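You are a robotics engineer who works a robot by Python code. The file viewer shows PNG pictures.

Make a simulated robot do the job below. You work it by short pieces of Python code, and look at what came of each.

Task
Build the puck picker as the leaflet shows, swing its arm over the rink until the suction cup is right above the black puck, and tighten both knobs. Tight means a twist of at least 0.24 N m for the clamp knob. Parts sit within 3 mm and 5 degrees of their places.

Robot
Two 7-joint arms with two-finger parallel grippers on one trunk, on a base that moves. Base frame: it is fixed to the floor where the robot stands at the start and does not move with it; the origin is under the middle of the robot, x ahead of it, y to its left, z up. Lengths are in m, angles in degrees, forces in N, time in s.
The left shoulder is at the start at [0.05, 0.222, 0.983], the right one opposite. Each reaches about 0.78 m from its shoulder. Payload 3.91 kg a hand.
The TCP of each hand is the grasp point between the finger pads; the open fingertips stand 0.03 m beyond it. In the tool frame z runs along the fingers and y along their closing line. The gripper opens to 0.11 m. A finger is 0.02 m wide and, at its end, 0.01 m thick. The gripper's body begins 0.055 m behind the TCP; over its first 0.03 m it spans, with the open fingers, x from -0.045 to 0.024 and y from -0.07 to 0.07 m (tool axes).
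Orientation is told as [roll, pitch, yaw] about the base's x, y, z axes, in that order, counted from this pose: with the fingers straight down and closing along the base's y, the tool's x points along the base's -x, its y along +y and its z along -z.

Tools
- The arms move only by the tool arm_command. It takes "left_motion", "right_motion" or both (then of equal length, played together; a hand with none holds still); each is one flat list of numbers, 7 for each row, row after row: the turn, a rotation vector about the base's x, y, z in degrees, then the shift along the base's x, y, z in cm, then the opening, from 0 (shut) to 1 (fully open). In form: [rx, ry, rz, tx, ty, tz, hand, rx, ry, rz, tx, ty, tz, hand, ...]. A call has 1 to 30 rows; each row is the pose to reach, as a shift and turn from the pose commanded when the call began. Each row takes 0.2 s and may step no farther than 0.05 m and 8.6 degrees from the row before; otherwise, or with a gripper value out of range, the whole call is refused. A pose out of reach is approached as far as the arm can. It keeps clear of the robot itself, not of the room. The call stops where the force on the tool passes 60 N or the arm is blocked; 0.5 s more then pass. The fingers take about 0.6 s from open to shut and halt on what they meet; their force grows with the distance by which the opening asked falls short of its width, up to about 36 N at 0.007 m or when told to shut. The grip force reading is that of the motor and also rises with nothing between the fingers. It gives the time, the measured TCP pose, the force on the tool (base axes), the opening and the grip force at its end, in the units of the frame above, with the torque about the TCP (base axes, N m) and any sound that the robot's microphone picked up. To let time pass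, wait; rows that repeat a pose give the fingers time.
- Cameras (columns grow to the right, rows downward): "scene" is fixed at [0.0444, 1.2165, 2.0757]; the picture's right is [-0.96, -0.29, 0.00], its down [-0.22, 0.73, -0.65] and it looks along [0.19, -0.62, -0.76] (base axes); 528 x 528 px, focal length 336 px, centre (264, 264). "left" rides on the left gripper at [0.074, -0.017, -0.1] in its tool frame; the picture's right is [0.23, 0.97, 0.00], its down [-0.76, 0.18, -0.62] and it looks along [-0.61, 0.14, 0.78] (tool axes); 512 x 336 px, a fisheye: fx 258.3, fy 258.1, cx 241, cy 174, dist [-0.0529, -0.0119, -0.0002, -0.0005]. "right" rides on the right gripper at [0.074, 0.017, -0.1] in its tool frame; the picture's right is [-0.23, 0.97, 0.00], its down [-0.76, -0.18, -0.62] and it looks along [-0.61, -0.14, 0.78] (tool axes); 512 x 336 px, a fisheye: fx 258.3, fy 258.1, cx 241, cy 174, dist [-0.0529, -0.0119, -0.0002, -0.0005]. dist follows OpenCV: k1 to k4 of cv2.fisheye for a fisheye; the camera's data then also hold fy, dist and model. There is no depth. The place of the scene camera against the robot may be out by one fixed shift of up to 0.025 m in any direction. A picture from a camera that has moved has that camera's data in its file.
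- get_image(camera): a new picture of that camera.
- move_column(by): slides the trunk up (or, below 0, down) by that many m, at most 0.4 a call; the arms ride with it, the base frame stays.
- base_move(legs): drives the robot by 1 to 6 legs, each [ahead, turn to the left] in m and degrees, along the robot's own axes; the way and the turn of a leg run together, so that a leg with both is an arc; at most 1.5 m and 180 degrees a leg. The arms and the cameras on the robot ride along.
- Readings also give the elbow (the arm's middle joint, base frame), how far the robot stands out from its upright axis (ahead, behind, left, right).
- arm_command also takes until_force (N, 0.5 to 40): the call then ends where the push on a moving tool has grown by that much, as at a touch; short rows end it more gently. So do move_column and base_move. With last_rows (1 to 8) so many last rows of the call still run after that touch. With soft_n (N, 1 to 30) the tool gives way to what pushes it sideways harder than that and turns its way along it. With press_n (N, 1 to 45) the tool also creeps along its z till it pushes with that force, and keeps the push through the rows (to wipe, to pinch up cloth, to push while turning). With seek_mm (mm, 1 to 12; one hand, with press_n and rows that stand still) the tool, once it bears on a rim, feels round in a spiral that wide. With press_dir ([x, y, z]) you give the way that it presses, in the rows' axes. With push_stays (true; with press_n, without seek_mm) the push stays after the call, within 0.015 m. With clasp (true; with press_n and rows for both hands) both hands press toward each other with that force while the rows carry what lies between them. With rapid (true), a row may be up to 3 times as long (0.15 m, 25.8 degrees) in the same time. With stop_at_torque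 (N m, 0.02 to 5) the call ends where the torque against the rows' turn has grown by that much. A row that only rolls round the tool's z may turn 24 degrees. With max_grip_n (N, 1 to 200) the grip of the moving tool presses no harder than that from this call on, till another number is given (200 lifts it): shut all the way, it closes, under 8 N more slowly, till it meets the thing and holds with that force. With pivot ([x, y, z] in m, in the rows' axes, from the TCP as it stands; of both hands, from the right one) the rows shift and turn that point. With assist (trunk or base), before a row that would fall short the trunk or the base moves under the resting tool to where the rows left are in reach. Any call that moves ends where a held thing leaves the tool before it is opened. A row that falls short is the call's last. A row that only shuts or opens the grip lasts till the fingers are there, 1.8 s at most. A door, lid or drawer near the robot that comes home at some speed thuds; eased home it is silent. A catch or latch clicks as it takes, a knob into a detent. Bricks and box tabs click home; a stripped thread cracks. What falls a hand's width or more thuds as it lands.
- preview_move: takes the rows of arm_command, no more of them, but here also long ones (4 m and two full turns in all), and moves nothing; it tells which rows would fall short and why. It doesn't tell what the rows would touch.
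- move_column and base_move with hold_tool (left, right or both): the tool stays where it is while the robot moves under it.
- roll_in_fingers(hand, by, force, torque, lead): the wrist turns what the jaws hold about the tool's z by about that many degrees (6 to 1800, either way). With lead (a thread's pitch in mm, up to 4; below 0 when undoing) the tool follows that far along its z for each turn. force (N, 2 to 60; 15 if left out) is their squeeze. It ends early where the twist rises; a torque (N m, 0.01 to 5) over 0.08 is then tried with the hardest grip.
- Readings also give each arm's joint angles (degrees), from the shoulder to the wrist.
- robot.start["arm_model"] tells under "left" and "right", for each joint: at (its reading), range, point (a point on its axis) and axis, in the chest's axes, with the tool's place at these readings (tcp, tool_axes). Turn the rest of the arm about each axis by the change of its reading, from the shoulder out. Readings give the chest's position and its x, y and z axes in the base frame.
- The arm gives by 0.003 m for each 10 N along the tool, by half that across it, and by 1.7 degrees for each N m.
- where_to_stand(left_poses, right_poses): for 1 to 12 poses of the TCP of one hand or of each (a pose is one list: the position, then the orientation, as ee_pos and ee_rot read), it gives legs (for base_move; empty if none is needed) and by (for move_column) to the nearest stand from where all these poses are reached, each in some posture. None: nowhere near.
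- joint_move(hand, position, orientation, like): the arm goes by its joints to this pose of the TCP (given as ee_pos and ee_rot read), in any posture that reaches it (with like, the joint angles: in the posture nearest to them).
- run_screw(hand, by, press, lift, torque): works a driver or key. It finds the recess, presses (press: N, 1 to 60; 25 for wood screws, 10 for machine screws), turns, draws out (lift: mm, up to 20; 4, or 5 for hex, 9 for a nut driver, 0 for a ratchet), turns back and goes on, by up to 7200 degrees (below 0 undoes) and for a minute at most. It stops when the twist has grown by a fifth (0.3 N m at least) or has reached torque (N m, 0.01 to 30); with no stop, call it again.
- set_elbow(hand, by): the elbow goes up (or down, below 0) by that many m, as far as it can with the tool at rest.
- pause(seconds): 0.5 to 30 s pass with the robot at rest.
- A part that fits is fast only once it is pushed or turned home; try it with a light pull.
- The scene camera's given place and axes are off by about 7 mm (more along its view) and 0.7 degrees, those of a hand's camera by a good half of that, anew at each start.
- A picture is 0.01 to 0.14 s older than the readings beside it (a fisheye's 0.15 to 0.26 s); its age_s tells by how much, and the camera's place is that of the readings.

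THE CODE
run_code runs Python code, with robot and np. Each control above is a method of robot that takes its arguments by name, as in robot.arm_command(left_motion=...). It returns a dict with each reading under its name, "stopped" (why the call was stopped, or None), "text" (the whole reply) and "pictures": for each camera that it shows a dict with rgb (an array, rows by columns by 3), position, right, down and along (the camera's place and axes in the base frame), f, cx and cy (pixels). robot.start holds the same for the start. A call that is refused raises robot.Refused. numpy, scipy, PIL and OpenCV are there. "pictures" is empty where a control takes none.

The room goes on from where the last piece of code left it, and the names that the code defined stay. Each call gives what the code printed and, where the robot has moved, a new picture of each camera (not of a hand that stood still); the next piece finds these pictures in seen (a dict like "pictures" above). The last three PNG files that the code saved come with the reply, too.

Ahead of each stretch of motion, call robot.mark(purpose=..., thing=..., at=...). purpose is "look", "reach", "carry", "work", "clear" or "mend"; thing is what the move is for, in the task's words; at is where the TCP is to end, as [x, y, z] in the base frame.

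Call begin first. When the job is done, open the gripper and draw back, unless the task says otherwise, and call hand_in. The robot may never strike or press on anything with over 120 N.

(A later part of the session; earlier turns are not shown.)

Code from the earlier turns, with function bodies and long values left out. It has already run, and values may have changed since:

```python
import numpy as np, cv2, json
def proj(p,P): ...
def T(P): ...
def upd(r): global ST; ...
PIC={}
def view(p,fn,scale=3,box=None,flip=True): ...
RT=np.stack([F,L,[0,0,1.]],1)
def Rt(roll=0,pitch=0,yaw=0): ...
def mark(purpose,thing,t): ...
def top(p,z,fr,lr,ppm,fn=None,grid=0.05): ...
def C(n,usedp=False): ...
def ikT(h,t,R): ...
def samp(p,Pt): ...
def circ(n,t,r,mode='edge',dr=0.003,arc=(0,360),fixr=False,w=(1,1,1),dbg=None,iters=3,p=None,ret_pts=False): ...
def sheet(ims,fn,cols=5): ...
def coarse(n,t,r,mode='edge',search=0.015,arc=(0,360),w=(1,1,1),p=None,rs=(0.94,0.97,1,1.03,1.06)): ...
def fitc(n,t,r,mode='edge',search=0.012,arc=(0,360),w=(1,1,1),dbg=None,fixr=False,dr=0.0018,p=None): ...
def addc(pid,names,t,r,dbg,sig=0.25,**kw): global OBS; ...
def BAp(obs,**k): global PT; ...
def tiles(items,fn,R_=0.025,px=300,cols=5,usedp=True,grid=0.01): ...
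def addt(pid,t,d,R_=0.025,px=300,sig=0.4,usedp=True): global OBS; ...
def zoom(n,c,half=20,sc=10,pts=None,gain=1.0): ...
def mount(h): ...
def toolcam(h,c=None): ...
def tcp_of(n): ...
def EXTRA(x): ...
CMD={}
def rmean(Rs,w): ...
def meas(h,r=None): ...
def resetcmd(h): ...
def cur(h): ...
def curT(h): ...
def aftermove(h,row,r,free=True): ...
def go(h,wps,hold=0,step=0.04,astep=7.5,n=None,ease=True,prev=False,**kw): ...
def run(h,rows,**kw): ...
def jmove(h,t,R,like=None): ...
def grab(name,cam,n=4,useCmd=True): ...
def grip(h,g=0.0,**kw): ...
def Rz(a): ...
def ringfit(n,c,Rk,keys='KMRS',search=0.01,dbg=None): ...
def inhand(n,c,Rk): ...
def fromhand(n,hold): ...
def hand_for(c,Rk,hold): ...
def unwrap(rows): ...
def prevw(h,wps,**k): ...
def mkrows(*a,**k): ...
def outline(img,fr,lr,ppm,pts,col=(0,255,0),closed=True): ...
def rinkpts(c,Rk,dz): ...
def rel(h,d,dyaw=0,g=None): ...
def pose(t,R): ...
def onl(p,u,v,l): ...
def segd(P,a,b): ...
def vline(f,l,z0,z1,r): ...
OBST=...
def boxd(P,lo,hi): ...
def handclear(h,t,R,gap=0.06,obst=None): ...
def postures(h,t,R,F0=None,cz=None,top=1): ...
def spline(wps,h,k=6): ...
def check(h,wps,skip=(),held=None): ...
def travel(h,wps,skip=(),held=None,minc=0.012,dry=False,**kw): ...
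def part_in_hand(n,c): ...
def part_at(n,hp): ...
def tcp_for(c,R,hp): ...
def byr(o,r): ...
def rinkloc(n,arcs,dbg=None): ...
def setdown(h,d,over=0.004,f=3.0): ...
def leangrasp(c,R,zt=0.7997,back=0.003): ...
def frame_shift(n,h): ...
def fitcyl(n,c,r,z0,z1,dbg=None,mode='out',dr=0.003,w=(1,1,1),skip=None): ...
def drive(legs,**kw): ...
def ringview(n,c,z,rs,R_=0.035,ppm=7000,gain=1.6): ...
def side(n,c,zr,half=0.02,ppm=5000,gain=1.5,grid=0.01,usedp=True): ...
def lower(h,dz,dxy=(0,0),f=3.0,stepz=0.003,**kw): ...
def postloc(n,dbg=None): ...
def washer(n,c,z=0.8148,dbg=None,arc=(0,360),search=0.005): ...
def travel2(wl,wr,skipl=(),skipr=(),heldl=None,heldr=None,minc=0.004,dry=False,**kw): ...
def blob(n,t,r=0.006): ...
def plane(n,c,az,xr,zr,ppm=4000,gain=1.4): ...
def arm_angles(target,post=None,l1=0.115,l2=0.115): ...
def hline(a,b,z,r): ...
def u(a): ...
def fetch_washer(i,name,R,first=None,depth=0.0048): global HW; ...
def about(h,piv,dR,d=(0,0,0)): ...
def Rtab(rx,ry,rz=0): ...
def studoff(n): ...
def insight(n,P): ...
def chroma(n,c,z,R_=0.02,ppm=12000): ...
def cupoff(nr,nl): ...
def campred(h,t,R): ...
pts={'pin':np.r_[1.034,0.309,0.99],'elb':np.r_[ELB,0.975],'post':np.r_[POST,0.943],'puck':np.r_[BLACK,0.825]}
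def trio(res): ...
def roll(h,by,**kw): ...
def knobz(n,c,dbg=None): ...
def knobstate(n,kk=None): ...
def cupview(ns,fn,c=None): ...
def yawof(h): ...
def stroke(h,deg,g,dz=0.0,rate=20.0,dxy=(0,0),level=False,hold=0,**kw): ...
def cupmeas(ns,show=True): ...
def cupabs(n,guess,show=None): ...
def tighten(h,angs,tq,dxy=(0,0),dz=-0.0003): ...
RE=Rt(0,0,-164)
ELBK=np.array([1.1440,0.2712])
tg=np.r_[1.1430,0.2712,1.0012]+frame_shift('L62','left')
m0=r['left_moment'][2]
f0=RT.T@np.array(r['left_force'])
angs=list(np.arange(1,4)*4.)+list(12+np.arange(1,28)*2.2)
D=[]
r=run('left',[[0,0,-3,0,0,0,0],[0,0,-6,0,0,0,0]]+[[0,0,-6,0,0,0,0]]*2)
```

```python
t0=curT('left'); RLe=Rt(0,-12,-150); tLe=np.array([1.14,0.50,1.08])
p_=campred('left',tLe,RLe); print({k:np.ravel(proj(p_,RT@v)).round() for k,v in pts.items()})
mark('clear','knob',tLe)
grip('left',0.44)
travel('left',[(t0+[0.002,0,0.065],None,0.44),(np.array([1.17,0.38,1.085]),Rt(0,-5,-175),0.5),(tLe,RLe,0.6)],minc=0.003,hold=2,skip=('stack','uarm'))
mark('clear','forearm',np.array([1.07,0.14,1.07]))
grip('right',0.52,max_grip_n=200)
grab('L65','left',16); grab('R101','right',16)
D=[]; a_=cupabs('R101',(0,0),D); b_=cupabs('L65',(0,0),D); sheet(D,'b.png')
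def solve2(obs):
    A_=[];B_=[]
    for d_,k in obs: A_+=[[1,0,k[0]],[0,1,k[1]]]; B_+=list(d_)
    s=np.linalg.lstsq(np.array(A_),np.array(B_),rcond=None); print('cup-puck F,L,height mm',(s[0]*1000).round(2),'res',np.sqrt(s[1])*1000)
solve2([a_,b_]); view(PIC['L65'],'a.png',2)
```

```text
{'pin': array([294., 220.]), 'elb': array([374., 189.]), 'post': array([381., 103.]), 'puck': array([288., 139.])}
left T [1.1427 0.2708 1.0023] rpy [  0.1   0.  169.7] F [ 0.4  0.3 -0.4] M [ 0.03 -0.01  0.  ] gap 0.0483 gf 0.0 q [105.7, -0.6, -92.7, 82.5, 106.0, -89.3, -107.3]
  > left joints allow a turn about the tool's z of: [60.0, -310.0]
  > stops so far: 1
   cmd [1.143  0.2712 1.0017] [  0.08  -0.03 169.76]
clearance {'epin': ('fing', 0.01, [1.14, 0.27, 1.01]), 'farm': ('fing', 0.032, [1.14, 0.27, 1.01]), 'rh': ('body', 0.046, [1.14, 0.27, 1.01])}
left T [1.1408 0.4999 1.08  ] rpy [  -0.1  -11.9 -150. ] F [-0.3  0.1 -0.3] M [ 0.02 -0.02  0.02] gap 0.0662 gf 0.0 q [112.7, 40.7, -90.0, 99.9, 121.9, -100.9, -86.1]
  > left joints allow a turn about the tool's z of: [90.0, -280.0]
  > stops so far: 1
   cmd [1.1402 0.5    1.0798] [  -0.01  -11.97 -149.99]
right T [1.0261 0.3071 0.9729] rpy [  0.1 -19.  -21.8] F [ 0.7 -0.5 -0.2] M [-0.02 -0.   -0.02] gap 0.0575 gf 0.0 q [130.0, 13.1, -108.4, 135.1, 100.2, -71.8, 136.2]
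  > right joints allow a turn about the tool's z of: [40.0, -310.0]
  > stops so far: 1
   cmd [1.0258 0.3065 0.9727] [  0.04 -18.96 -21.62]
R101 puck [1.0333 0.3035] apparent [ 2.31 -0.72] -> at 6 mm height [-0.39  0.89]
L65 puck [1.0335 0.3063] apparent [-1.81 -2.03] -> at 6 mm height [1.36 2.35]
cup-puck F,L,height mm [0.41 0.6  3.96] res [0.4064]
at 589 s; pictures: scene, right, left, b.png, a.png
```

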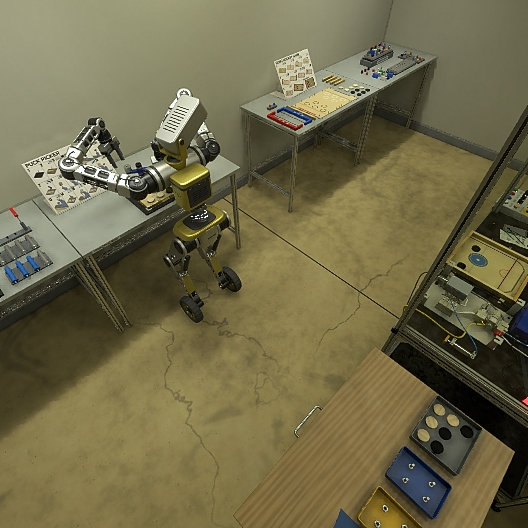

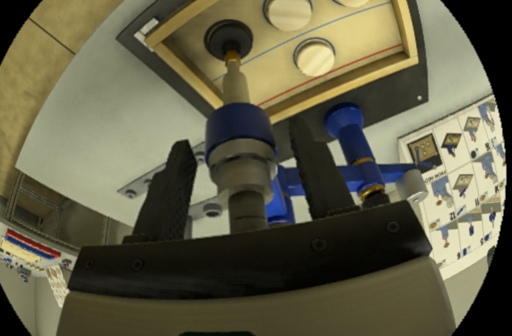

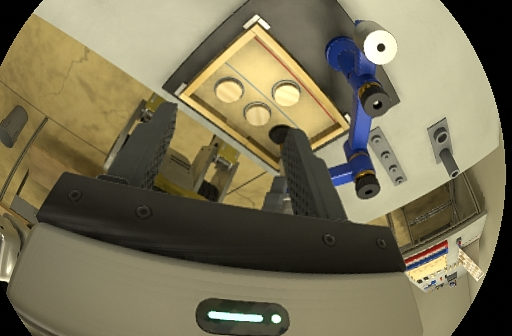

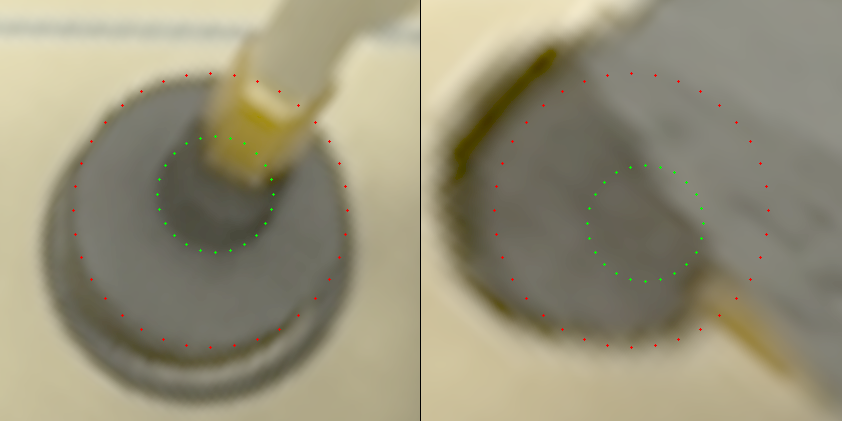

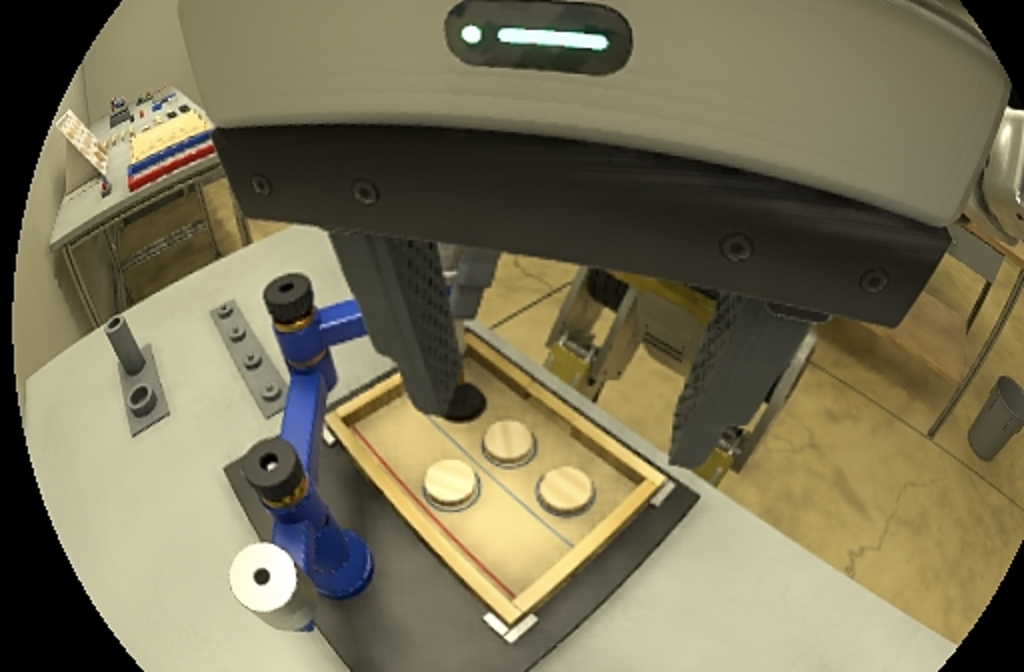

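```python
OBST.pop('rh'); RINGc=np.array([1.0328,0.3047])
OBST['quill2']=np.r_[vline(*RINGc,0.83,0.975,0.014),vline(*RINGc,0.98,1.014,0.009)]
OBST['farm']=hline(ELBK,RINGc,0.940,0.015)
t0=curT('right'); zs2=(RT.T@CMD['right'][1])[:,2]
tEnd=np.array([1.09,0.115,1.06])
mark('clear','forearm',tEnd)
wr=[(t0-0.075*zs2+[0.008,0,0],None,0.55),(t0-0.115*zs2+[0.014,0,0],None,0.58),(np.array([1.045,0.205,1.095]),Rt(0,-17,15),0.6),(tEnd,Rt(0,-22,55),0.6)]
travel('right',wr,minc=0.005,hold=2)
grab('R102','right',16); grab('L66','left',16); grab('S40','scene',4)
D=[]; c_=cupabs('R102',(0,0),D); solve2([a_,c_])
D.append(side('R102',RINGc,(0.79,1.03),0.05,ppm=2400,gain=1.6))
sheet(D,'b.png'); view(PIC['R102'],'a.png',2)
```

```text
clearance {'farm': ('fing', 0.016, [1.02, 0.31, 0.98]), 'quill2': ('fing', 0.014, [1.02, 0.31, 0.98])}
right T [1.0904 0.1153 1.059 ] rpy [  0.4 -22.1  54.8] F [-0.2  0.7  0.4] M [-0.    0.01  0.02] gap 0.0651 gf 0.0 q [113.8, 78.0, -86.9, 128.4, 111.7, -85.2, -1.2]
  > right joints allow a turn about the tool's z of: [170.0, -170.0]
  > stops so far: 1
   cmd [1.09  0.115 1.06 ] [  0.05 -22.    54.96]
R102 puck [1.0321 0.3042] apparent [0.53 5.78] -> at 6 mm height [0.16 0.41]
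cup-puck F,L,height mm [0.02 0.81 5.48] res [0.2607]
at 592 s; pictures: scene, right, b.png, a.png
```

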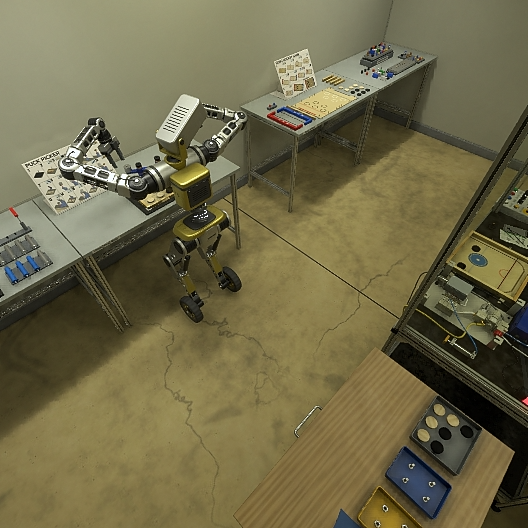

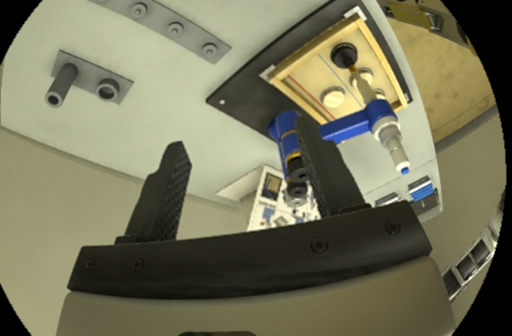

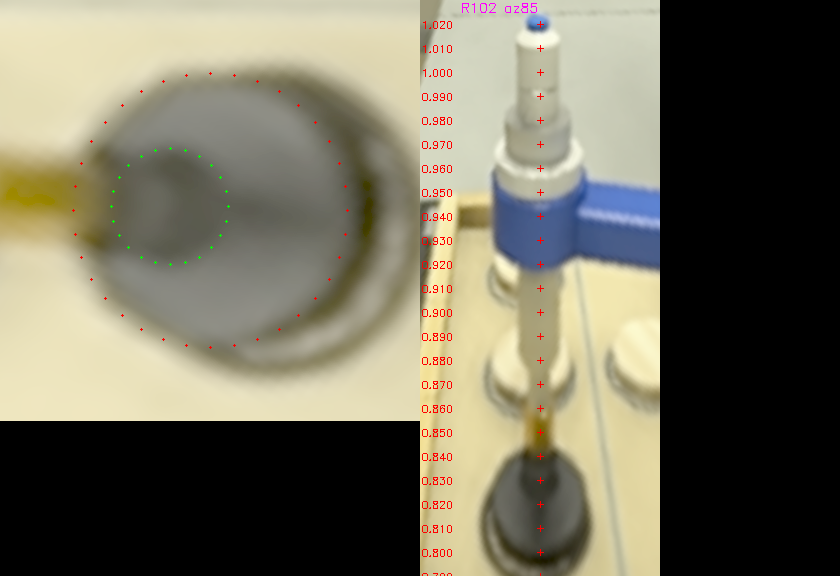

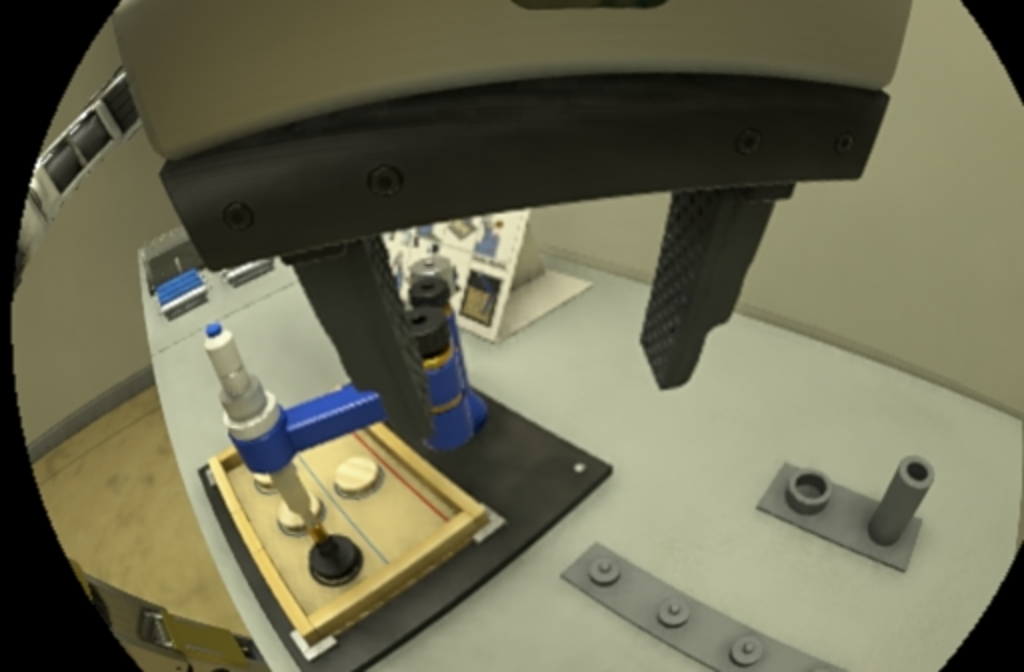

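```python
im1=top(C('L66'),0.8145,(0.97,1.16),(0.25,0.49),3500,grid=None)
im2=top(C('L64'),0.8145,(0.97,1.16),(0.25,0.49),3500,grid=None)
sheet([im1,im2],'b.png',2); view(PIC['L66'],'a.png',2)
print(T(ST['left_ee_pos']),T(ST['right_ee_pos']),ST['left_finger_gap'],ST['right_finger_gap'])
```

```text
[1.1409 0.4999 1.0799] [1.0904 0.1153 1.059 ] 0.0662 0.0651
at 592 s; pictures: b.png, a.png
```

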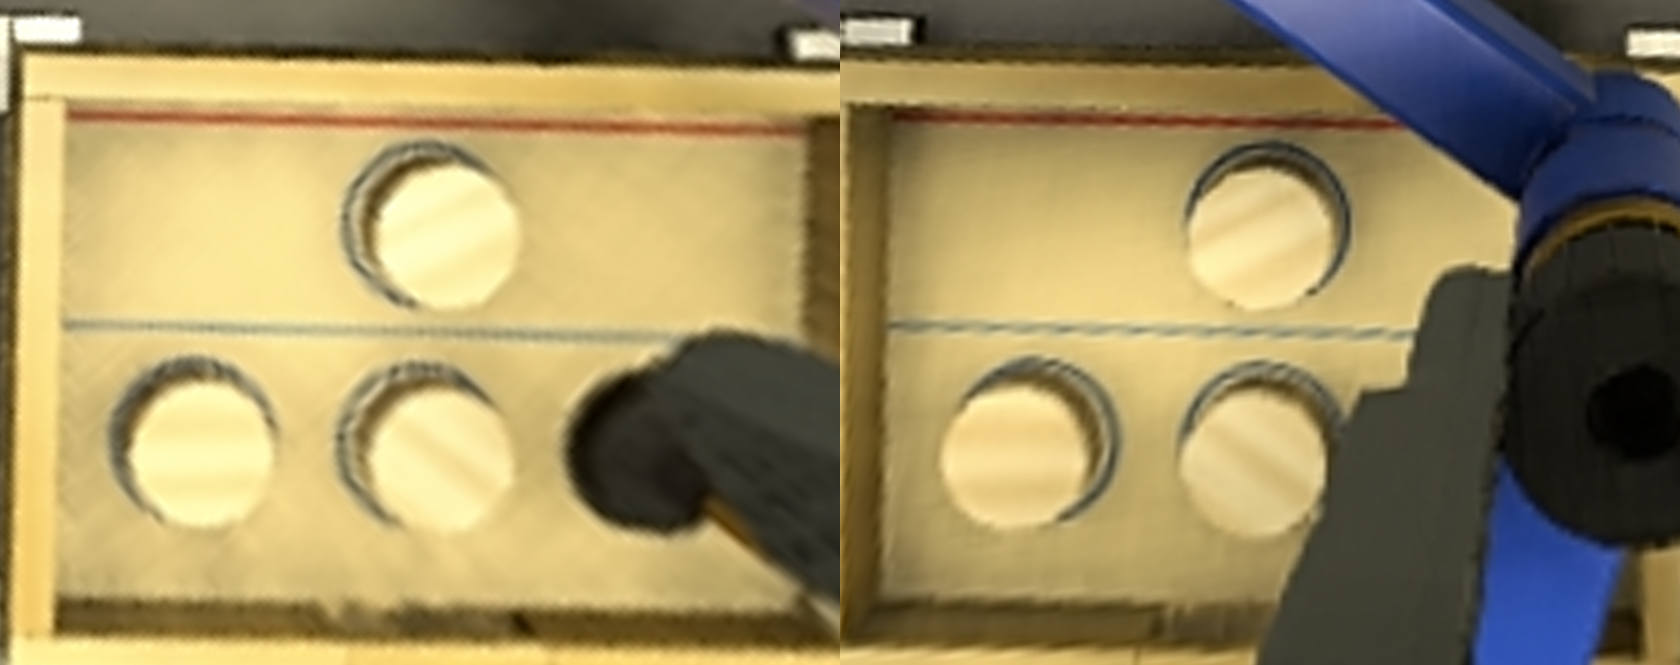

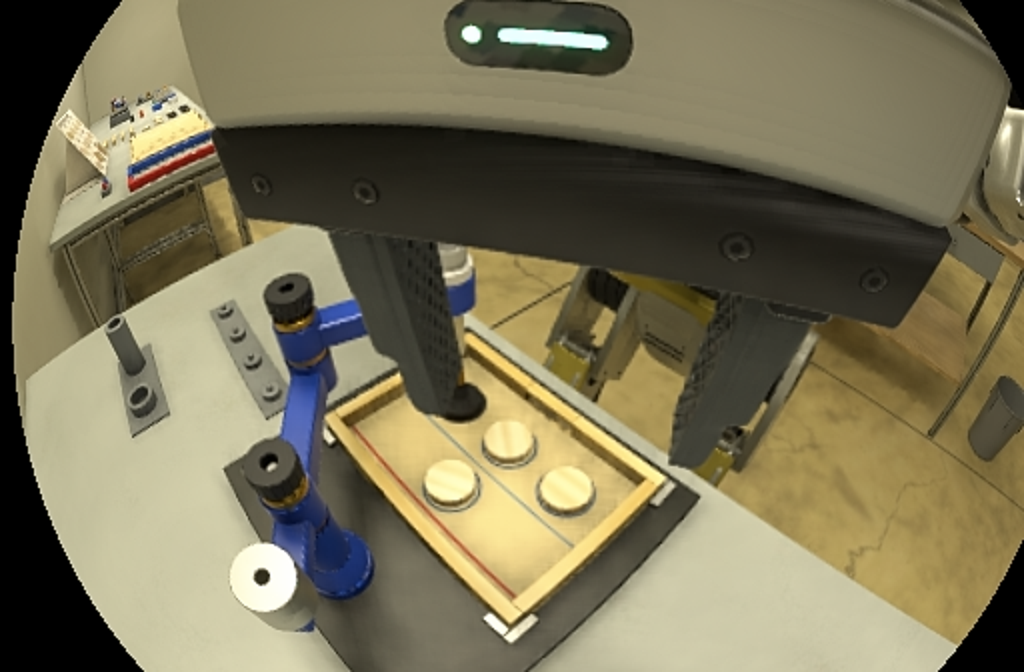

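Request:
hand_in()

```text
Handed in.
```

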